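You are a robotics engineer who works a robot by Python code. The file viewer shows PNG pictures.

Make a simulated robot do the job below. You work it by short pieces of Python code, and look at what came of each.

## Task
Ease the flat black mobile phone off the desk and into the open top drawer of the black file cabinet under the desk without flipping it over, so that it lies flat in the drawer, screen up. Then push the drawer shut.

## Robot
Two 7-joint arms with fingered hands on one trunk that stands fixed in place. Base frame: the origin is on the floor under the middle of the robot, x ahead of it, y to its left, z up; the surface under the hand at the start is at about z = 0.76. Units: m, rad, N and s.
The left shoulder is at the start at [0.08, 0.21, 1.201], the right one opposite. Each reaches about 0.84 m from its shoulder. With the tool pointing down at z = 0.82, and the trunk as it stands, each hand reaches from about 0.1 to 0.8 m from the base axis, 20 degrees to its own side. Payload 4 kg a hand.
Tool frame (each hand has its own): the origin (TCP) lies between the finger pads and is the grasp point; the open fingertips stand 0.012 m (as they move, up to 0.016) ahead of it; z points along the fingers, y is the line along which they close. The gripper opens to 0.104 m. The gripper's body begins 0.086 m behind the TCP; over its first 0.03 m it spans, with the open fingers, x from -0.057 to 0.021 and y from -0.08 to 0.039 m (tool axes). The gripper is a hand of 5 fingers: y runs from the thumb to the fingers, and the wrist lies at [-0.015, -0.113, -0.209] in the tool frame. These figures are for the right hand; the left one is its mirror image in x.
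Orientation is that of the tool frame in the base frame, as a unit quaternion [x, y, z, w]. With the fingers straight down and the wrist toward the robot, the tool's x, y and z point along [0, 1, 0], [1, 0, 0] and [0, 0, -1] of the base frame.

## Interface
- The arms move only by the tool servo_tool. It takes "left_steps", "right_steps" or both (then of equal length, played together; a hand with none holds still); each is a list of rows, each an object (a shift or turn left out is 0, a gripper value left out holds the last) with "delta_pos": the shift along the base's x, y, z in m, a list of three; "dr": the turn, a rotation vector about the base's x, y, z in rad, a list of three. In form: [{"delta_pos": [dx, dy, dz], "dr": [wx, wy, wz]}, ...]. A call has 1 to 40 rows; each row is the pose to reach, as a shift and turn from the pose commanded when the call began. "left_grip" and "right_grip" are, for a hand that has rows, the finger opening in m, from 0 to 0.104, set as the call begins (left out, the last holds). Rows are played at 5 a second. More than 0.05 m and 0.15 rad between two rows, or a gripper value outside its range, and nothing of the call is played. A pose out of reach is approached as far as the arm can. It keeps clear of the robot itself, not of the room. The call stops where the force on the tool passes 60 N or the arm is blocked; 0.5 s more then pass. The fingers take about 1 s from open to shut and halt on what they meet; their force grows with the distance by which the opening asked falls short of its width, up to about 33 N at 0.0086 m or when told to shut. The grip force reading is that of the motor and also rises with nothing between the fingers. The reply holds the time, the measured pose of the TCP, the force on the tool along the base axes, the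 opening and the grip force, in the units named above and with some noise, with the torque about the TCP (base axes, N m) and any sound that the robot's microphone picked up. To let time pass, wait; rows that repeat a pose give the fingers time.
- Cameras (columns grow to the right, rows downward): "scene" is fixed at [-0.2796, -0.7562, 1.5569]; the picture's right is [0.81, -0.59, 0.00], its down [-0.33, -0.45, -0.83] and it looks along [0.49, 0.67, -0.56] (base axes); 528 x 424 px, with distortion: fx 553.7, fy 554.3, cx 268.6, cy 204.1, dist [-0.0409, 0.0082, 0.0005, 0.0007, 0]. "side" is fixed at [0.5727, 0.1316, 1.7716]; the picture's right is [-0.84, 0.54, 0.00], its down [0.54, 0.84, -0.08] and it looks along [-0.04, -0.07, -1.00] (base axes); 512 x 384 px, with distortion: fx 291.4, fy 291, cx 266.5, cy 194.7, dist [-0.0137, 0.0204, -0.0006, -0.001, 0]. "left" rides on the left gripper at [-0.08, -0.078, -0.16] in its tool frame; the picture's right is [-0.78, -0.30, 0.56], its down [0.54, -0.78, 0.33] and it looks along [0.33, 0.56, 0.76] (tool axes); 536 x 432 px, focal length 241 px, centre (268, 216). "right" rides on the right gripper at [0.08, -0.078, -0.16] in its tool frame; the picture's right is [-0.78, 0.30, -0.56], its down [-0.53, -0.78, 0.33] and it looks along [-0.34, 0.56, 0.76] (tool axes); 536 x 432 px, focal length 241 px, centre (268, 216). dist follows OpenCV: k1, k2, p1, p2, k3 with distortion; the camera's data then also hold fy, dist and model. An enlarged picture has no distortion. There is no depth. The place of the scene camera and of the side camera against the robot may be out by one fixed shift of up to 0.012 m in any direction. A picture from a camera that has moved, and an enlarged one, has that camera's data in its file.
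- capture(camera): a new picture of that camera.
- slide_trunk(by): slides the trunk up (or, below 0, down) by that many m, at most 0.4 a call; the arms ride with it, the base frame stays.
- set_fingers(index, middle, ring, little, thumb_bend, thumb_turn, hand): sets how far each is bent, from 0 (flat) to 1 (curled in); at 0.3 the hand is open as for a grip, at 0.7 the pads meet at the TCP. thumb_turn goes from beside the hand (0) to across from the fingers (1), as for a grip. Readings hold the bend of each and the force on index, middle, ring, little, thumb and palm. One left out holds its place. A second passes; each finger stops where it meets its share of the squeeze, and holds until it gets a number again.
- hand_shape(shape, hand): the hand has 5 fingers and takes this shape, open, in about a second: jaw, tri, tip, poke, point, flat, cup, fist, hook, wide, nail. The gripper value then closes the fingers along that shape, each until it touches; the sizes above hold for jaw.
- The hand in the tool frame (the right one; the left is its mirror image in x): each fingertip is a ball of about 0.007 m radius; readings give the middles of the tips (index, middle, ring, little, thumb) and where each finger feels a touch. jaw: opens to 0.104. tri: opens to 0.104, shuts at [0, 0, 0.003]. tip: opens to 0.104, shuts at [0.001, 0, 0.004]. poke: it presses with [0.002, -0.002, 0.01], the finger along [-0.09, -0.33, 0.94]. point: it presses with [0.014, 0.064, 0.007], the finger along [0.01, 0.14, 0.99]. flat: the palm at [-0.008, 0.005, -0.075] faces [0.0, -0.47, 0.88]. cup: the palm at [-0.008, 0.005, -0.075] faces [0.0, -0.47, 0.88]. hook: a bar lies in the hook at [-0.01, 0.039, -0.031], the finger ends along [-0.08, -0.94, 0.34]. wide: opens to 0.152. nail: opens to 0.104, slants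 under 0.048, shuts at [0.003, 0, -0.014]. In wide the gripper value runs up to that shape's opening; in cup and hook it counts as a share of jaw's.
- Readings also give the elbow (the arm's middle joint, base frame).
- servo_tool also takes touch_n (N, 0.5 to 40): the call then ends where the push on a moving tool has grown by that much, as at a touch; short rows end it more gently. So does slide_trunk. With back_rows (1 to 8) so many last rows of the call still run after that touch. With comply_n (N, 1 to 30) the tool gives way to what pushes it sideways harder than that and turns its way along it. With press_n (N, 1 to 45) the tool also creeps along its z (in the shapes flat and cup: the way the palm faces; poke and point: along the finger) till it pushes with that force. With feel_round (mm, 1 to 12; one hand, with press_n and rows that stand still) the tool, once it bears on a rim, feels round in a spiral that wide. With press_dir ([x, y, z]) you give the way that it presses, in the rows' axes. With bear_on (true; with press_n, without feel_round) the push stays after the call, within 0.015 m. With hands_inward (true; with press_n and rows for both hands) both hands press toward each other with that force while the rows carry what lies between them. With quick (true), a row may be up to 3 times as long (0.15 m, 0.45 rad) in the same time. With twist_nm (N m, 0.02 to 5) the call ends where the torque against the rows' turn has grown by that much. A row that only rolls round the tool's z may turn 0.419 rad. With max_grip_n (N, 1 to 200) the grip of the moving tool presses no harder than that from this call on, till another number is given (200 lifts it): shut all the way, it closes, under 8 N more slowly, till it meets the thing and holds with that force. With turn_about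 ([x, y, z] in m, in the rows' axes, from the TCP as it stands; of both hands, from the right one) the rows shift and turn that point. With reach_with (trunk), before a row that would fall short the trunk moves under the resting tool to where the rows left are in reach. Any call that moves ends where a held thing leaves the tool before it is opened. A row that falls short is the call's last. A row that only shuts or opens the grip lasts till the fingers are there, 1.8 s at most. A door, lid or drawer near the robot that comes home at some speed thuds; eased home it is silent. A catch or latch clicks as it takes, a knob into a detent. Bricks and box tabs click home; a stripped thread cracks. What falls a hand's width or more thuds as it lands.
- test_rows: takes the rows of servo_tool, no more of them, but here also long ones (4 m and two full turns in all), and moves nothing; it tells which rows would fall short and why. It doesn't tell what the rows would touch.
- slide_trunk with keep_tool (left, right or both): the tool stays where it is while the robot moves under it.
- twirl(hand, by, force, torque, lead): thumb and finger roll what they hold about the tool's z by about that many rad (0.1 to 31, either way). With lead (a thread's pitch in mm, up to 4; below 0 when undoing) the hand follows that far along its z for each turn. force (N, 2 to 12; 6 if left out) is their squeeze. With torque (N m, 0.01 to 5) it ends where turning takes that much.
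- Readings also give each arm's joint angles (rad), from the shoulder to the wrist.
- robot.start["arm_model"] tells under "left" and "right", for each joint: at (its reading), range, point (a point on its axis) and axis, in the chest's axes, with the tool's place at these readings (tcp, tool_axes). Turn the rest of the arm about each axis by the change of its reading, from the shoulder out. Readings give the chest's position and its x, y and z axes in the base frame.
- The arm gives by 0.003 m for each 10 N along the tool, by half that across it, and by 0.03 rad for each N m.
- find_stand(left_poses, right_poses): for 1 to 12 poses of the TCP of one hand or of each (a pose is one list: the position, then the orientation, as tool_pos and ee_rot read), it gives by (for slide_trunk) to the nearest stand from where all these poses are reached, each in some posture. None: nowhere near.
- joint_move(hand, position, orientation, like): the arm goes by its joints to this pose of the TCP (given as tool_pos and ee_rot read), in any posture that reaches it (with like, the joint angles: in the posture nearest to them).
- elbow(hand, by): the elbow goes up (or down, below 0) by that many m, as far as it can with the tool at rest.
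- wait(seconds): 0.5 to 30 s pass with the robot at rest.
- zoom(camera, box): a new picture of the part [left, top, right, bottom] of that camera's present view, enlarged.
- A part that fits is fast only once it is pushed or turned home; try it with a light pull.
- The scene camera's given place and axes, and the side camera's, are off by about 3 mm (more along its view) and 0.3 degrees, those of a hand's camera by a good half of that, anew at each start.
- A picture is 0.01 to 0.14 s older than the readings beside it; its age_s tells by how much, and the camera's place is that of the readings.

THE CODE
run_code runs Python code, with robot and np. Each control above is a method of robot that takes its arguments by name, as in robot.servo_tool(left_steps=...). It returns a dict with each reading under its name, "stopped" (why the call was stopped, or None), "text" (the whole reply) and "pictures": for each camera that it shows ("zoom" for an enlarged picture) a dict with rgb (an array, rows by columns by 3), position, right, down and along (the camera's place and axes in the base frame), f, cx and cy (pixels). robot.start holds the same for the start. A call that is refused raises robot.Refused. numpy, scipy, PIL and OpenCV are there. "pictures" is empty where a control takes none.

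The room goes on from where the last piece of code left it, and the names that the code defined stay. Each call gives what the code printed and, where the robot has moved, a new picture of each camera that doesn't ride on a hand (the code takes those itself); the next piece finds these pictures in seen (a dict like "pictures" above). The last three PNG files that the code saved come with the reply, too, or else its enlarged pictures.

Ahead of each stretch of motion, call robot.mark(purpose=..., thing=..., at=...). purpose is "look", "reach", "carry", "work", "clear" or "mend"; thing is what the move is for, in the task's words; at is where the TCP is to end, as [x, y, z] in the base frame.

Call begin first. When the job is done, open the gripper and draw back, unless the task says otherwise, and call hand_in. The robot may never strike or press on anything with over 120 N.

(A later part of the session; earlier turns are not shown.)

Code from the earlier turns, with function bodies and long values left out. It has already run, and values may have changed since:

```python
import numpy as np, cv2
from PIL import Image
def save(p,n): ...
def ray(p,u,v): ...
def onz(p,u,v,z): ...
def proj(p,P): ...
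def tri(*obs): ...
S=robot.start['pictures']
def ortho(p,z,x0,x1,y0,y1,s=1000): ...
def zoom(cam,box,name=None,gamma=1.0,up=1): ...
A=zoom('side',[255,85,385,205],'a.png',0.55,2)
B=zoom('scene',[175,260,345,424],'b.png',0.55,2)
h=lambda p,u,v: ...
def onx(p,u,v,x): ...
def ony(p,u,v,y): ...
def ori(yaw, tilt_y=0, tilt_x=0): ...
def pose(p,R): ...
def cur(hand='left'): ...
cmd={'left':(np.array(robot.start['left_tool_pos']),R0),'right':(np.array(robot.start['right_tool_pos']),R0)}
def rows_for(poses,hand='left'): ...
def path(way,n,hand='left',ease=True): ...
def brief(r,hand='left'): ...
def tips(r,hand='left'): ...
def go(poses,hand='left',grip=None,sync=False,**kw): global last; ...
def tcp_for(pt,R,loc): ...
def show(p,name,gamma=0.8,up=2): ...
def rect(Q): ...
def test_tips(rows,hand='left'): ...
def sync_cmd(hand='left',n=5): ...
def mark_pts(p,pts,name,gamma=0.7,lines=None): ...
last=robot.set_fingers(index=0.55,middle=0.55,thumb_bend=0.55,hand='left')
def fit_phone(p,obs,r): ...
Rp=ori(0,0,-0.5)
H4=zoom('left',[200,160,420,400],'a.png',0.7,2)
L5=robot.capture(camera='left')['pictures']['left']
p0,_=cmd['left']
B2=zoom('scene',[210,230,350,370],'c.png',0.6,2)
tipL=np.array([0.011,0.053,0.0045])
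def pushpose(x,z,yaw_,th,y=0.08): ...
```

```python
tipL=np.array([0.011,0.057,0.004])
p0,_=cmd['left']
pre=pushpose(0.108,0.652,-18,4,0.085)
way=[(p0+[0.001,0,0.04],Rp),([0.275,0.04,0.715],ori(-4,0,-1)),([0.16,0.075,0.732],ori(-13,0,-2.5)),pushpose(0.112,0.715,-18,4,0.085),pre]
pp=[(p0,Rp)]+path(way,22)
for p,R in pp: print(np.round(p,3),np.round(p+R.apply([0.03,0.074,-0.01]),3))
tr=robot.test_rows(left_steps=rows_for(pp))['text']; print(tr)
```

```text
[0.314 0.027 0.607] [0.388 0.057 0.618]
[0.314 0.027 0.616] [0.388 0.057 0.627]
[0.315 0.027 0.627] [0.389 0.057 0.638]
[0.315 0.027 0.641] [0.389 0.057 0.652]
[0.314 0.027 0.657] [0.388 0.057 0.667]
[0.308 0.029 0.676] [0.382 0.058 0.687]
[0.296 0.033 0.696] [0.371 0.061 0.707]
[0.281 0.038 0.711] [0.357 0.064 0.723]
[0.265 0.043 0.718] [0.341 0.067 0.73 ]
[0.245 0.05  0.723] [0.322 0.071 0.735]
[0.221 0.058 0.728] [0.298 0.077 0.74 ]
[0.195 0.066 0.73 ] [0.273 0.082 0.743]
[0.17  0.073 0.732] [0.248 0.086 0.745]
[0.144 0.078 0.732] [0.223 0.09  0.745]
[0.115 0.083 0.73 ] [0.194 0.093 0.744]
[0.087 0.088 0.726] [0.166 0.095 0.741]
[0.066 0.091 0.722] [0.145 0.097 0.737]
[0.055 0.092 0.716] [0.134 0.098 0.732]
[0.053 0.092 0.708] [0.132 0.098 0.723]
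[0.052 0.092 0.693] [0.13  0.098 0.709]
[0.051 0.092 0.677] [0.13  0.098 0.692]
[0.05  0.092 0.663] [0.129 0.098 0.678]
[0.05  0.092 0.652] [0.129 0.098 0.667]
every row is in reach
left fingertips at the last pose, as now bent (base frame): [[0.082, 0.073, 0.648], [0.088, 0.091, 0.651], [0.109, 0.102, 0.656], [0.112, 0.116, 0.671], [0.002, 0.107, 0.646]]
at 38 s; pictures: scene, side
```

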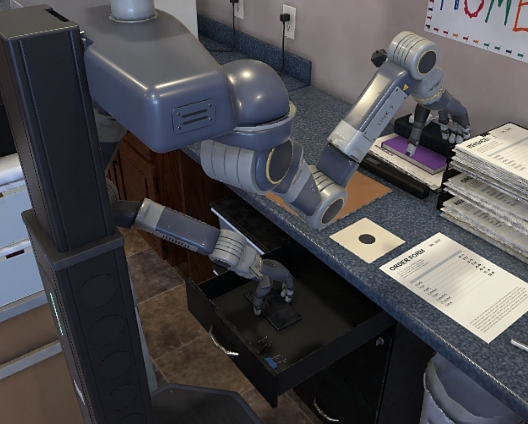

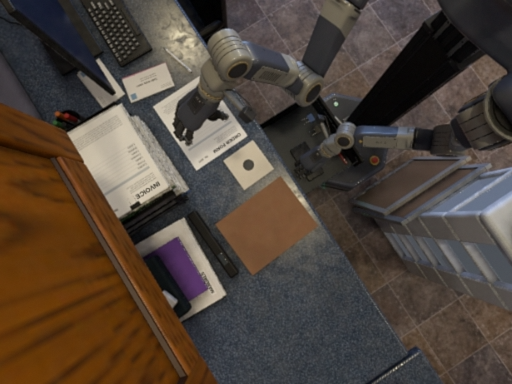

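```python
robot.mark(purpose='clear',thing='black mobile phone',at=[0.312,0.028,0.665])
go([(p0,Rp)]+path([(np.array([0.313,0.028,0.662]),Rp)],4),grip=0.1)
if not last['stopped']:
    robot.mark(purpose='reach',thing='top drawer of the file cabinet',at=[float(x) for x in pre[0]])
    way=[([0.275,0.04,0.715],ori(-4,0,-1)),([0.16,0.075,0.732],ori(-13,0,-2.5)),pushpose(0.112,0.715,-18,4,0.085),pre]
    go(path(way,18))
B3=zoom('scene',[130,200,380,410],'a.png',0.6,2)
A3=zoom('side',[255,85,405,215],'b.png',0.6,2)
L6=robot.capture(camera='left')['pictures']['left']; show(L6,'c.png',0.6)
```

```text
t 41.2 stopped None
  tool_pos [0.3123, 0.0272, 0.6607]
  ee_rot [0.709, 0.705, 0.002, 0.003]
  contact_force [-0.4, 0.1, -0.2]
  moment [-0.02, -0.01, 0.04]
  grip_width 0.0969
  grip_force 0.1
  finger forces [0.0, 0.0, 0.1, 0.0, 0.0, 0.0]
  bend [0.32, 0.32, 0.31, 0.32, 0.13, 0.98]
  elbow [-0.0262, 0.2372, 0.9207]
  joint angles [-0.133, -0.321, -0.571, 1.604, -0.721, -0.887, 0.969]
  tips base [[0.3703, 0.0207, 0.6578], [0.3691, 0.0383, 0.6572], [0.3704, 0.0548, 0.661], [0.3684, 0.0698, 0.6797], [0.2542, 0.0272, 0.6584]]
  chest [0.0029, 0.0008, 1.2007]
  > left joints allow a turn about the tool's z of: [3.665, -2.094]
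t 45.2 stopped None
  tool_pos [0.0512, 0.0937, 0.6507]
  ee_rot [0.808, 0.588, 0.021, 0.028]
  contact_force [0.3, 0.2, -0.5]
  moment [-0.01, 0.0, 0.01]
  grip_width 0.0969
  grip_force 0.1
  finger forces [0.0, 0.1, 0.0, 0.0, 0.0, 0.0]
  bend [0.32, 0.32, 0.31, 0.32, 0.13, 0.98]
  elbow [-0.0937, 0.3855, 1.0298]
  joint angles [-0.74, -0.915, -0.55, 1.621, -1.539, -0.827, 1.847]
  tips base [[0.1046, 0.0699, 0.6515], [0.1088, 0.0871, 0.6508], [0.1147, 0.1025, 0.6547], [0.1163, 0.1177, 0.6733], [-0.0039, 0.1112, 0.6447]]
  chest [0.0011, 0.0011, 1.202]
  > left joints allow a turn about the tool's z of: [1.396, -0.175]
at 45 s; pictures: scene, side, a.png, b.png, c.png
```

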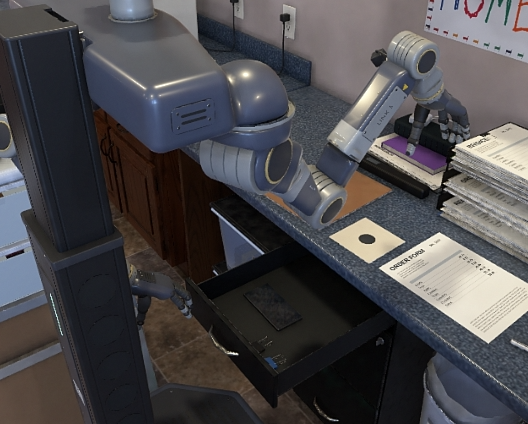

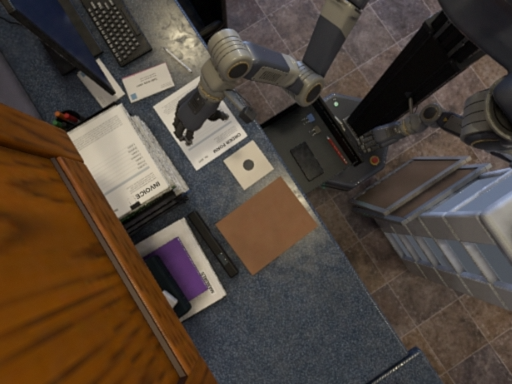

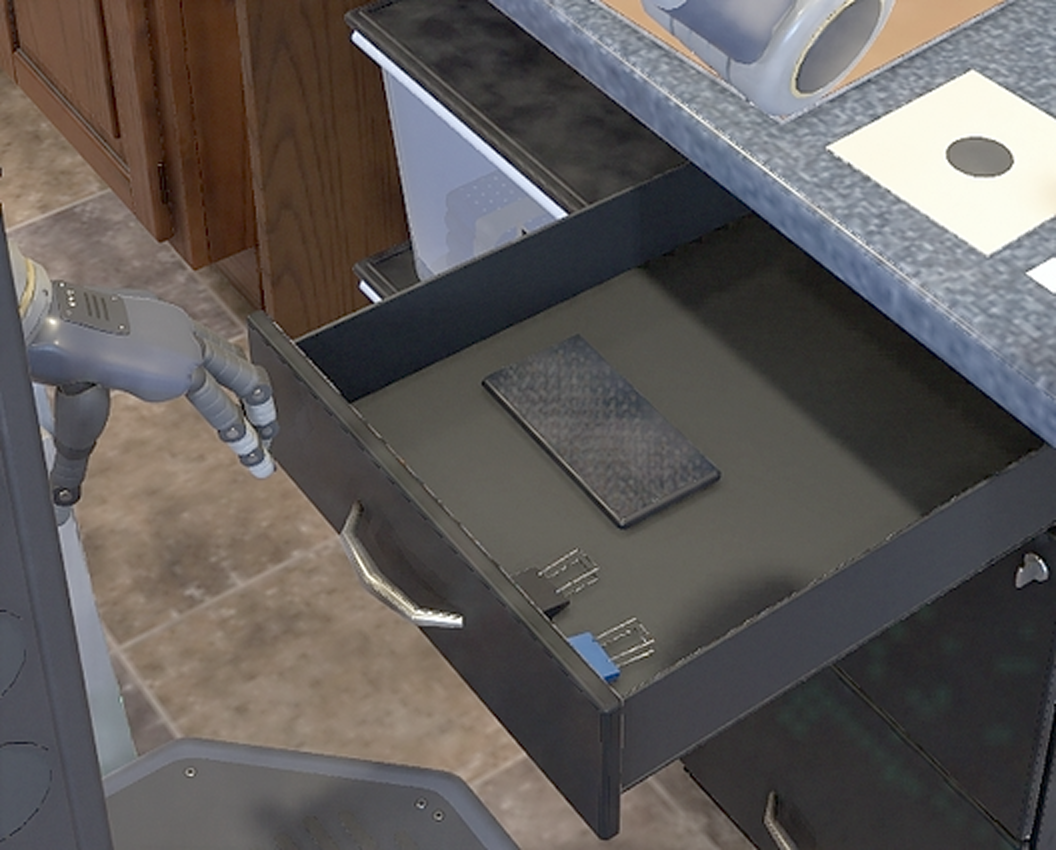

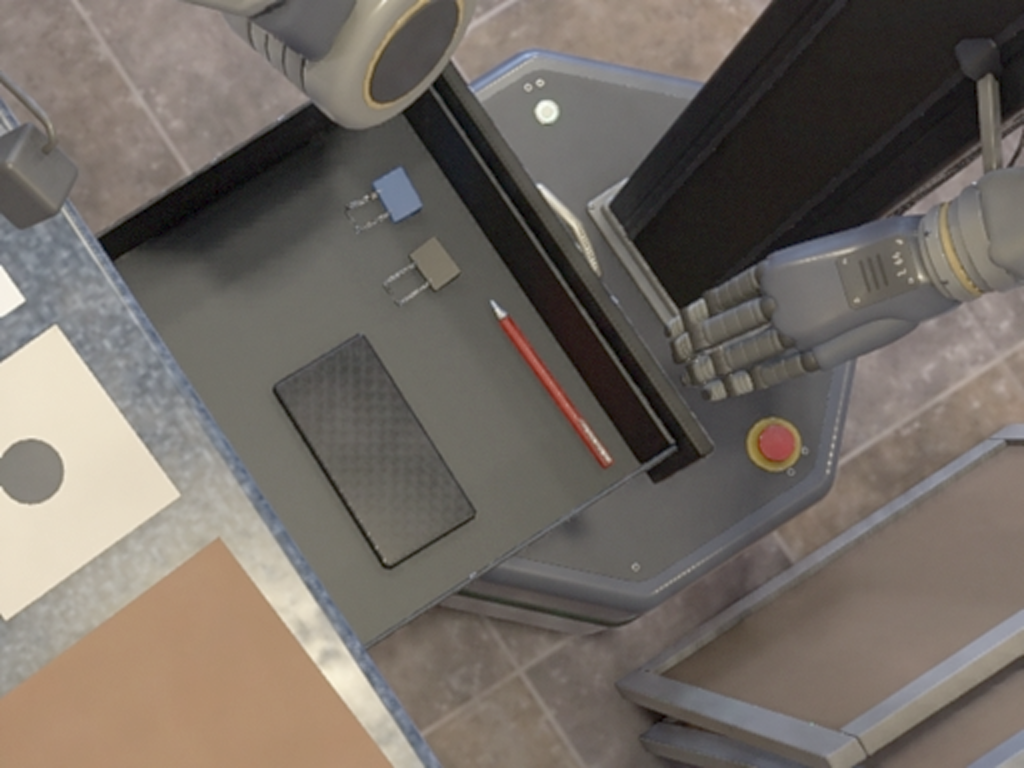

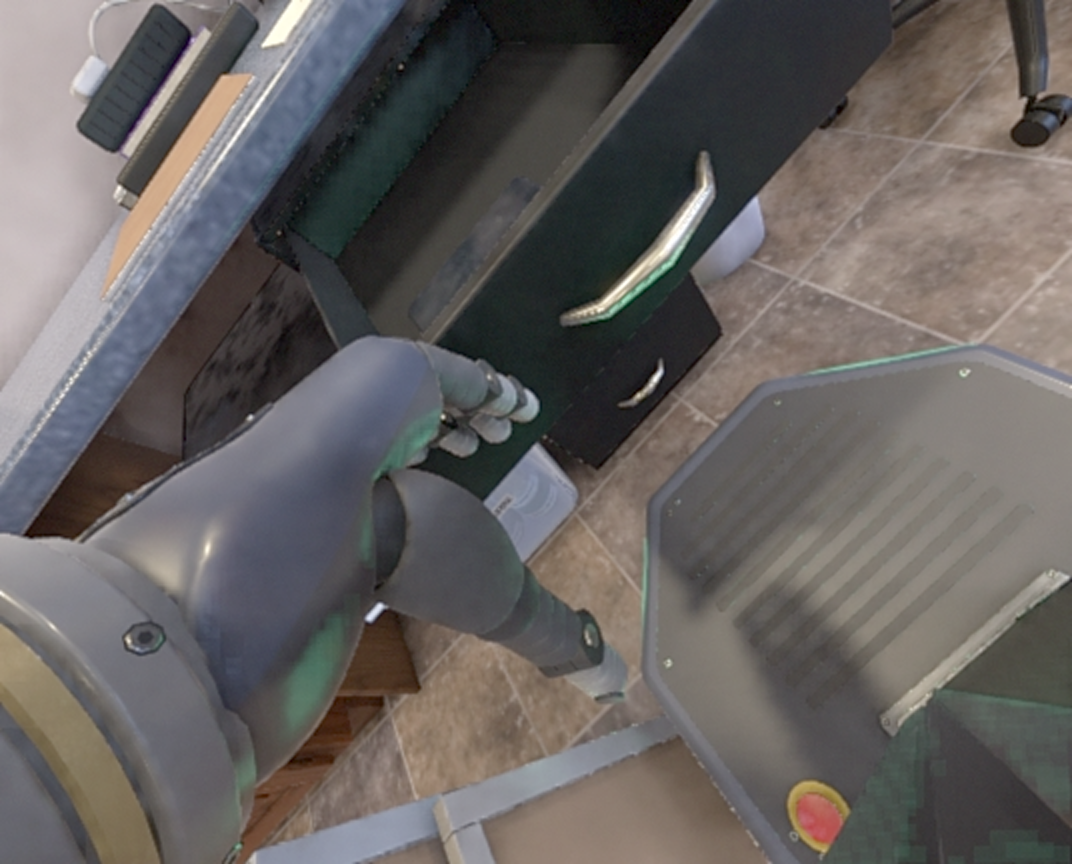

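```python
way=[pushpose(0.137,0.650,-13,9,0.085),pushpose(0.20,0.647,-6,17,0.083),pushpose(0.33,0.640,0,32,0.082),pushpose(0.447,0.636,0,42,0.082)]
pp=path(way,30)
fin=pushpose(0.485,0.636,0,42,0.082)
tr=robot.test_rows(left_steps=rows_for(pp+[fin]))['text']; print(tr)
print(np.round([ (p+R.apply(tipL))[0] for p,R in pp],3))
if tr.startswith('every'):
    robot.mark(purpose='work',thing='top drawer of the file cabinet',at=[float(x) for x in pushpose(0.468,0.636,0,42,0.082)[0]])
    go(pp)
    print(last.get('left_touch'))
    B4=zoom('scene',[220,200,440,400],'a.png',0.55,2)
    L7=robot.capture(camera='left')['pictures']['left']; show(L7,'c.png',0.55)
```

```text
every row is in reach
left fingertips at the last pose, as now bent (base frame): [[0.484, 0.065, 0.637], [0.485, 0.082, 0.636], [0.483, 0.099, 0.639], [0.47, 0.114, 0.652], [0.398, 0.071, 0.56]]
[0.111 0.115 0.121 0.127 0.135 0.145 0.156 0.169 0.184 0.198 0.212 0.227
 0.242 0.257 0.273 0.288 0.303 0.318 0.333 0.347 0.361 0.374 0.387 0.399
 0.41  0.419 0.428 0.436 0.442 0.447]
t 51.4 stopped None
  tool_pos [0.4013, 0.0707, 0.6012]
  ee_rot [0.659, 0.661, 0.256, 0.252]
  contact_force [-3.6, 0.7, -0.3]
  moment [0.0, -0.11, -0.01]
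  grip_width 0.0972
  grip_force 0.0
  finger forces [0.1, 3.0, 0.1, 0.0, 0.1, 0.1]
  bend [0.33, 0.32, 0.31, 0.32, 0.13, 0.98]
  elbow [0.0472, 0.2385, 0.9059]
  joint angles [-0.691, -0.082, -0.18, 0.749, -2.044, -1.012, 2.532]
  tips base [[0.4432, 0.0646, 0.6346], [0.4451, 0.0812, 0.6372], [0.4451, 0.0987, 0.6391], [0.4301, 0.1135, 0.6528], [0.3595, 0.0704, 0.5608]]
  chest [0.0013, 0.0009, 1.1999]
  > left joints allow a turn about the tool's z of: [1.396, -1.047]
[None, [0.0093, 0.0594, 0.0101], None, None, None]
at 51 s; pictures: scene, side, a.png, c.png
```

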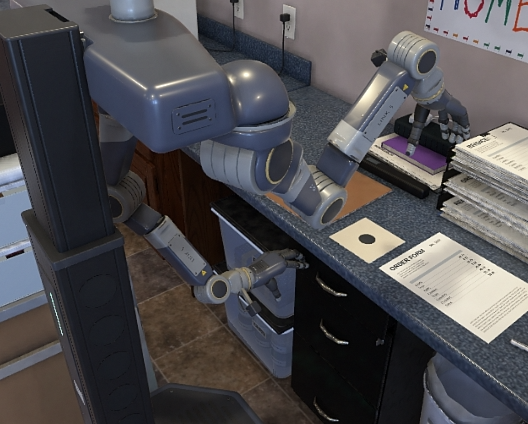

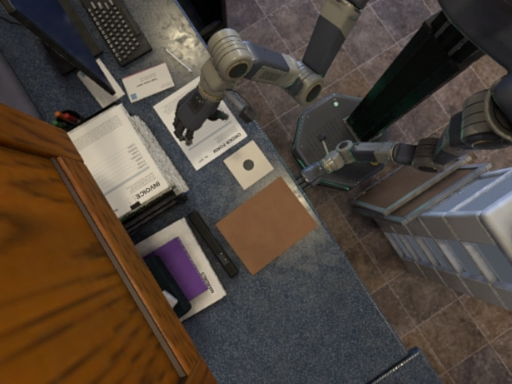

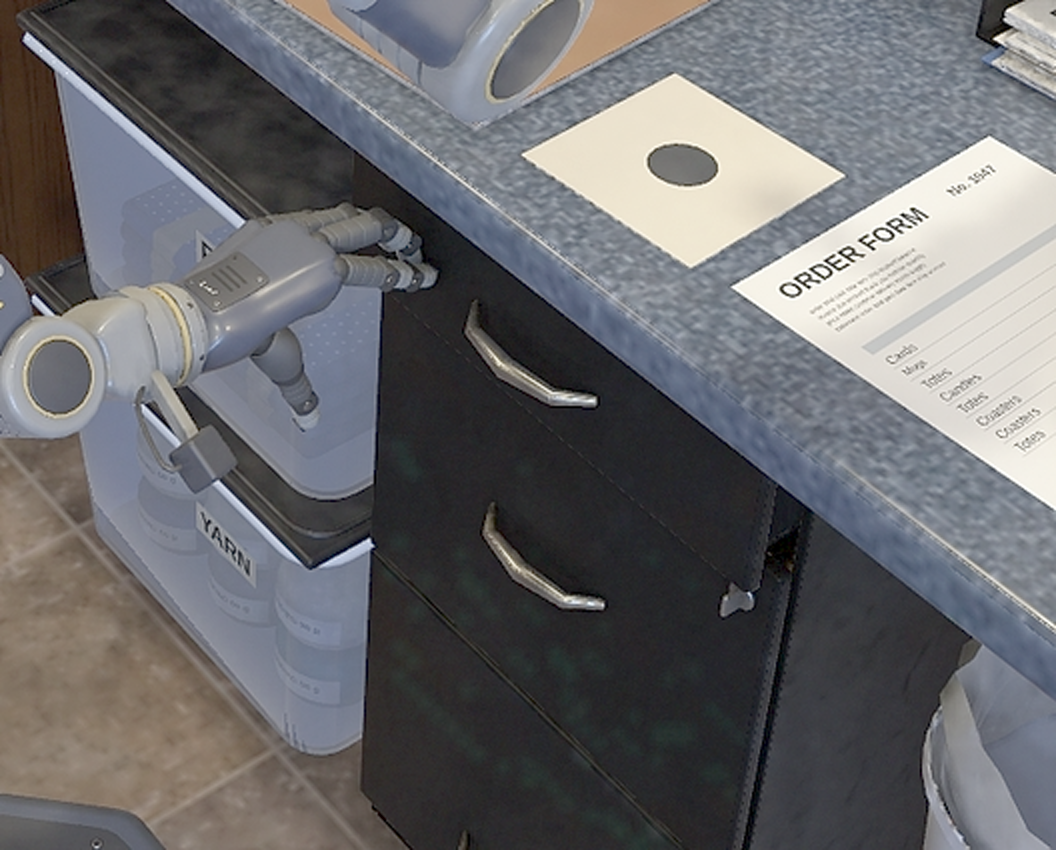

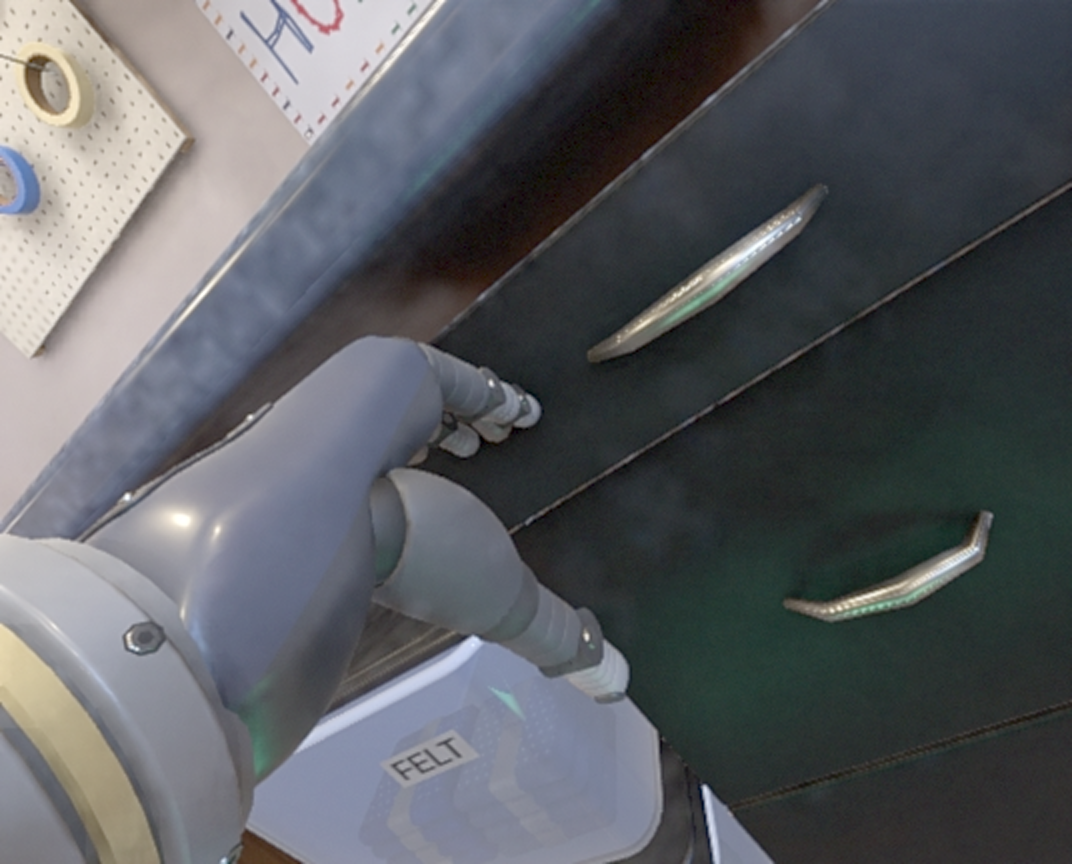

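```python
p0,Rq=cmd['left']
go([(p0+[0.003*i,0,0],Rq) for i in range(1,14)],touch_n=9,sync=True)
print(last.get('left_touch'))
B5=zoom('scene',[280,240,430,390],'a.png',0.5,2)
L8=robot.capture(camera='left')['pictures']['left']; show(L8,'c.png',0.55)
```

```text
t 54.4 stopped stopped in row 12 (left hand): the force on the tool changed by as much as was asked; the commanded pose now lies on the row's line, as far along as the tool got
  tool_pos [0.4272, 0.0704, 0.6015]
  ee_rot [0.659, 0.658, 0.258, 0.258]
  contact_force [-6.8, 0.5, -0.1]
  moment [0.02, -0.29, 0.0]
  grip_width 0.0964
  grip_force 0.1
  finger forces [1.3, 5.5, 0.0, 0.1, 0.0, 0.0]
  bend [0.33, 0.31, 0.32, 0.32, 0.13, 0.98]
  elbow [0.0593, 0.2316, 0.9037]
  joint angles [-0.66, -0.026, -0.124, 0.695, -2.133, -0.965, 2.576]
  tips base [[0.4716, 0.0646, 0.6379], [0.472, 0.0812, 0.637], [0.4707, 0.0983, 0.6398], [0.4556, 0.1132, 0.6533], [0.3859, 0.0702, 0.5606]]
  chest [0.0026, 0.0009, 1.2008]
  > left joints allow a turn about the tool's z of: [0.524, -1.047]
  > heard: thud
  > stopped in row 12 (left hand): the force on the tool changed by as much as was asked; the commanded pose now lies on the row's line, as far along as the tool got
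[[-0.0099, 0.0632, 0.0077], [0.0083, 0.0603, 0.0115], None, None, None]
at 54 s; pictures: scene, side, a.png, c.png
```

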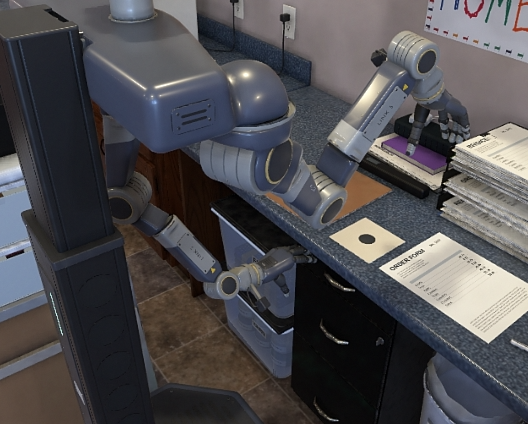

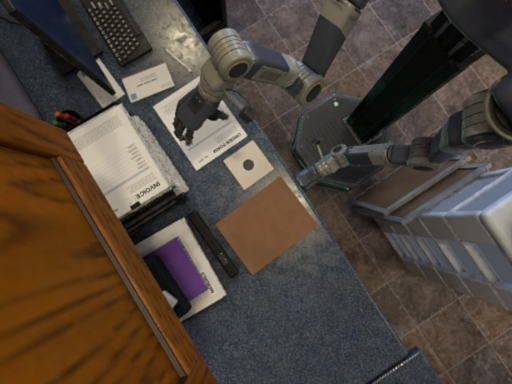

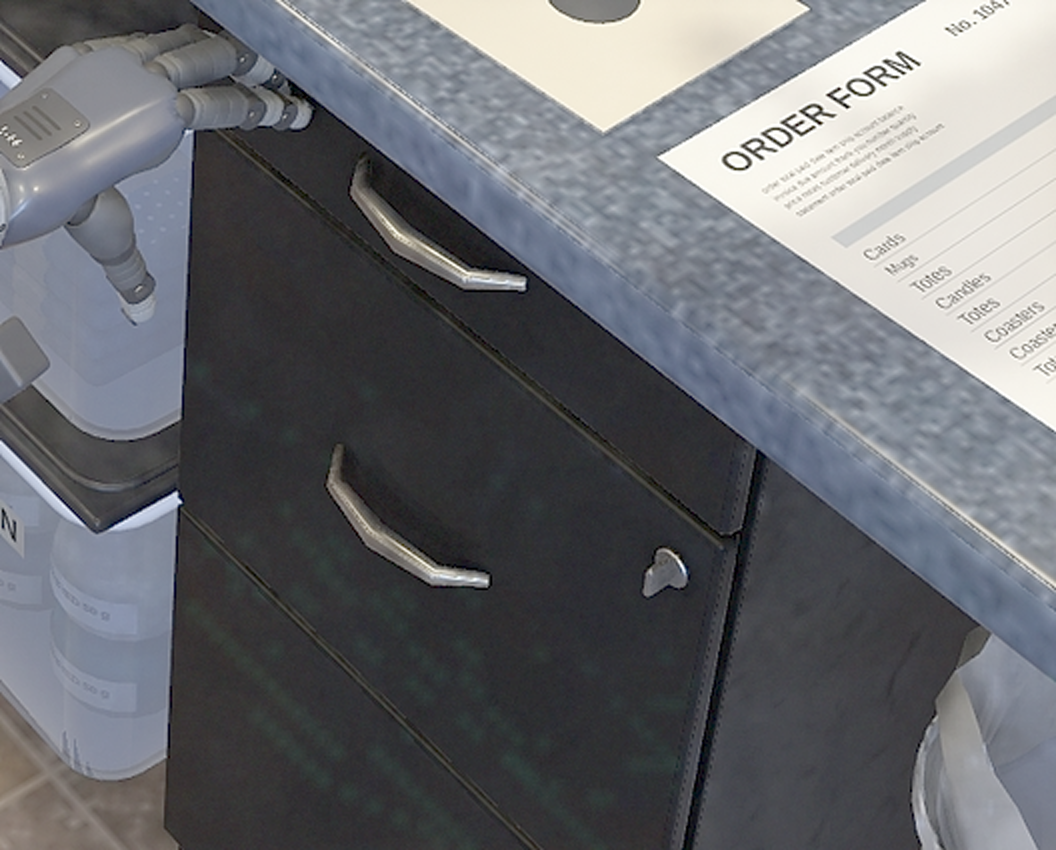

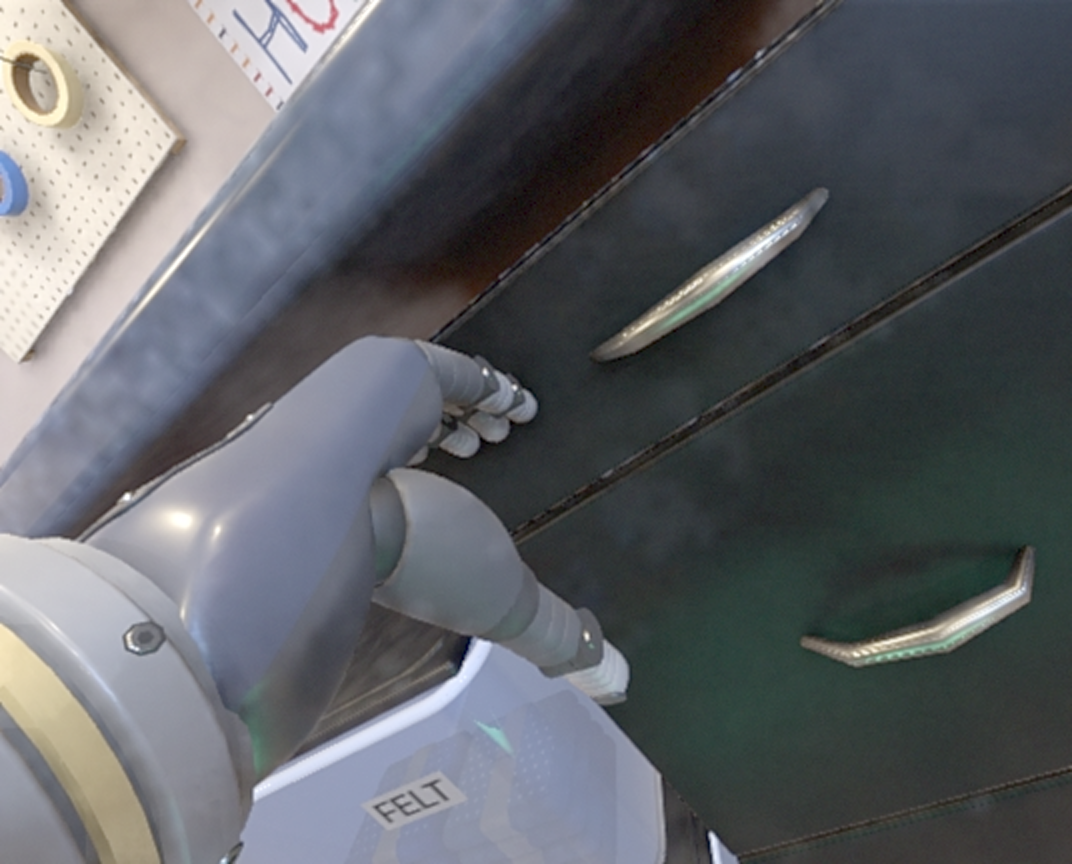

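```python
sync_cmd()
p0,Rq=cmd['left']
tgt=np.array([0.29,0.10,0.66])
robot.mark(purpose='clear',thing='top drawer of the file cabinet',at=[float(x) for x in tgt])
pp=path([(p0+[-0.05,0.004,0.005],ori(0,0,-38)),(tgt,ori(0,0,-25))],9)
tr=robot.test_rows(left_steps=rows_for(pp))['text']; print(tr)
go(pp)
B6=zoom('scene',[280,240,430,390],'a.png',0.5,2)
N=robot.capture(camera='side')['pictures']['side']
Image.fromarray(cv2.resize(np.hstack([S['side']['rgb'],N['rgb']]),None,fx=1.4,fy=1.4,interpolation=cv2.INTER_CUBIC)).save('b.png')
L9=robot.capture(camera='left')['pictures']['left']; show(L9,'c.png',0.55)
```

```text
cmd est [0.4301 0.0708 0.6008] spread [0.0004 0.0002 0.0003] was [0.4272 0.0704 0.6015]
every row is in reach
left fingertips at the last pose, as now bent (base frame): [[0.343, 0.094, 0.681], [0.343, 0.111, 0.68], [0.343, 0.128, 0.683], [0.333, 0.143, 0.7], [0.238, 0.1, 0.634]]
t 56.6 stopped None
  tool_pos [0.2909, 0.0998, 0.6606]
  ee_rot [0.692, 0.688, 0.155, 0.155]
  contact_force [0.7, 0.7, -0.6]
  moment [0.02, 0.01, 0.02]
  grip_width 0.0973
  grip_force 0.1
  finger forces [0.1, 0.0, 0.0, 0.1, 0.0, 0.0]
  bend [0.31, 0.31, 0.32, 0.32, 0.12, 0.98]
  elbow [-0.0648, 0.3117, 0.958]
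  joint angles [-0.583, -0.569, -0.251, 1.499, -1.658, -0.763, 1.983]
  tips base [[0.3442, 0.0938, 0.6819], [0.3444, 0.1104, 0.681], [0.344, 0.1275, 0.6841], [0.3338, 0.1424, 0.7015], [0.2392, 0.0998, 0.634]]
  chest [0.0031, 0.0011, 1.2008]
  > left joints allow a turn about the tool's z of: [2.967, -4.363]
at 57 s; pictures: scene, side, a.png, b.png, c.png
```

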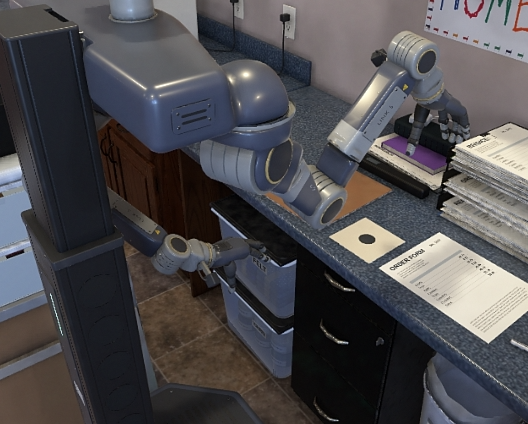

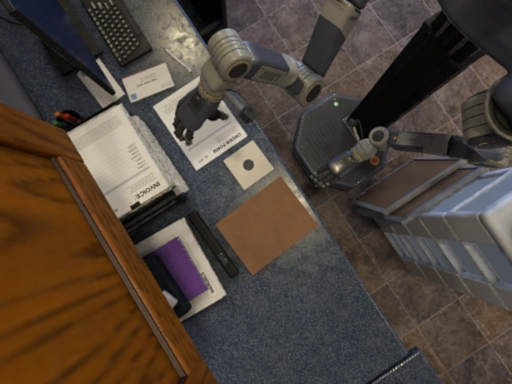

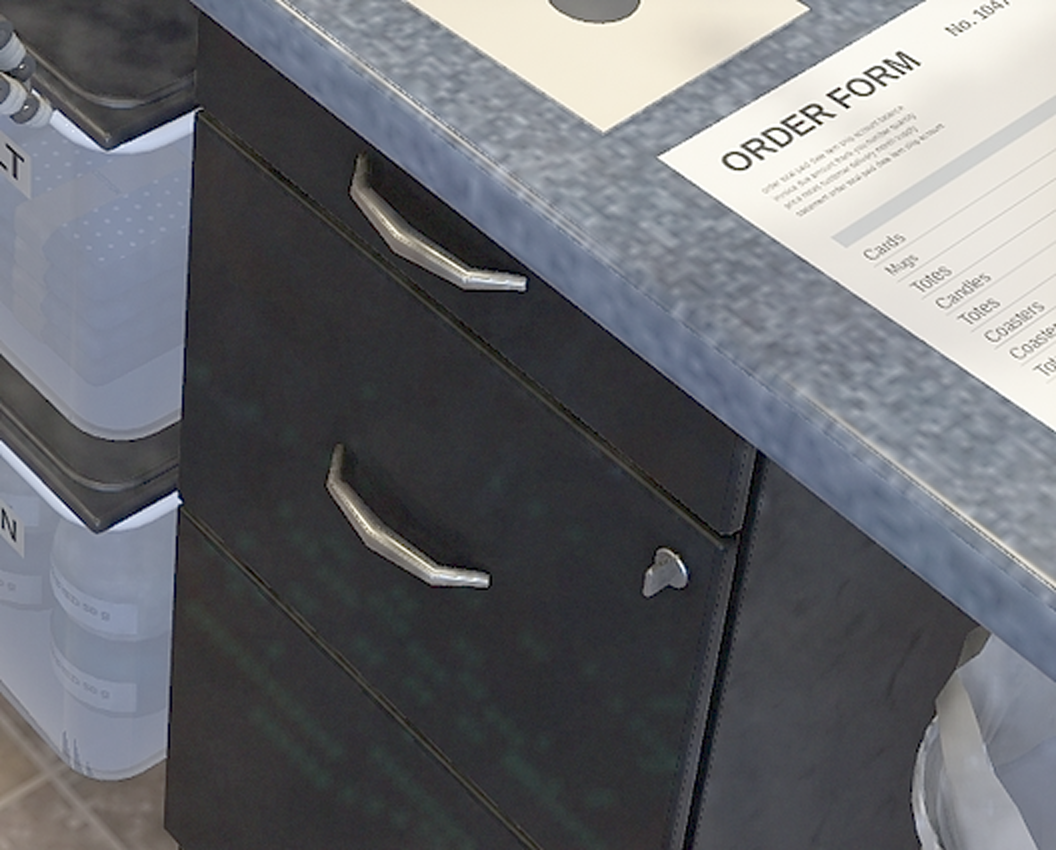

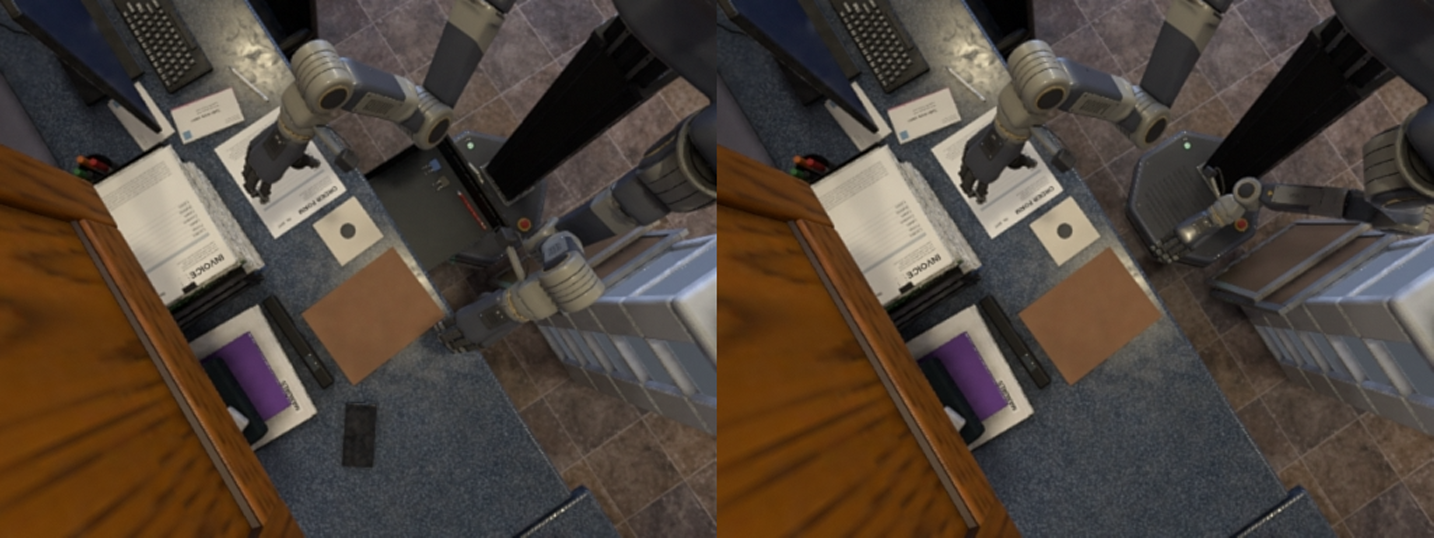

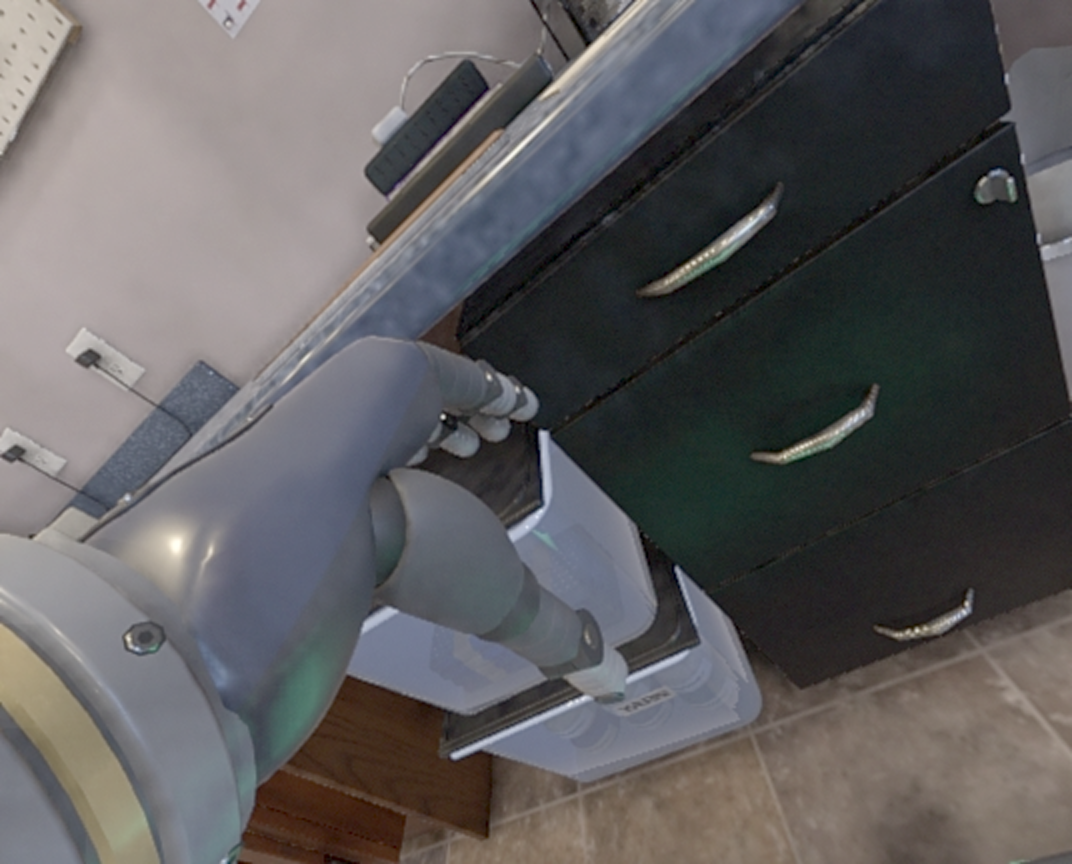

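Request:
hand_in()

```text
Handed in.
```

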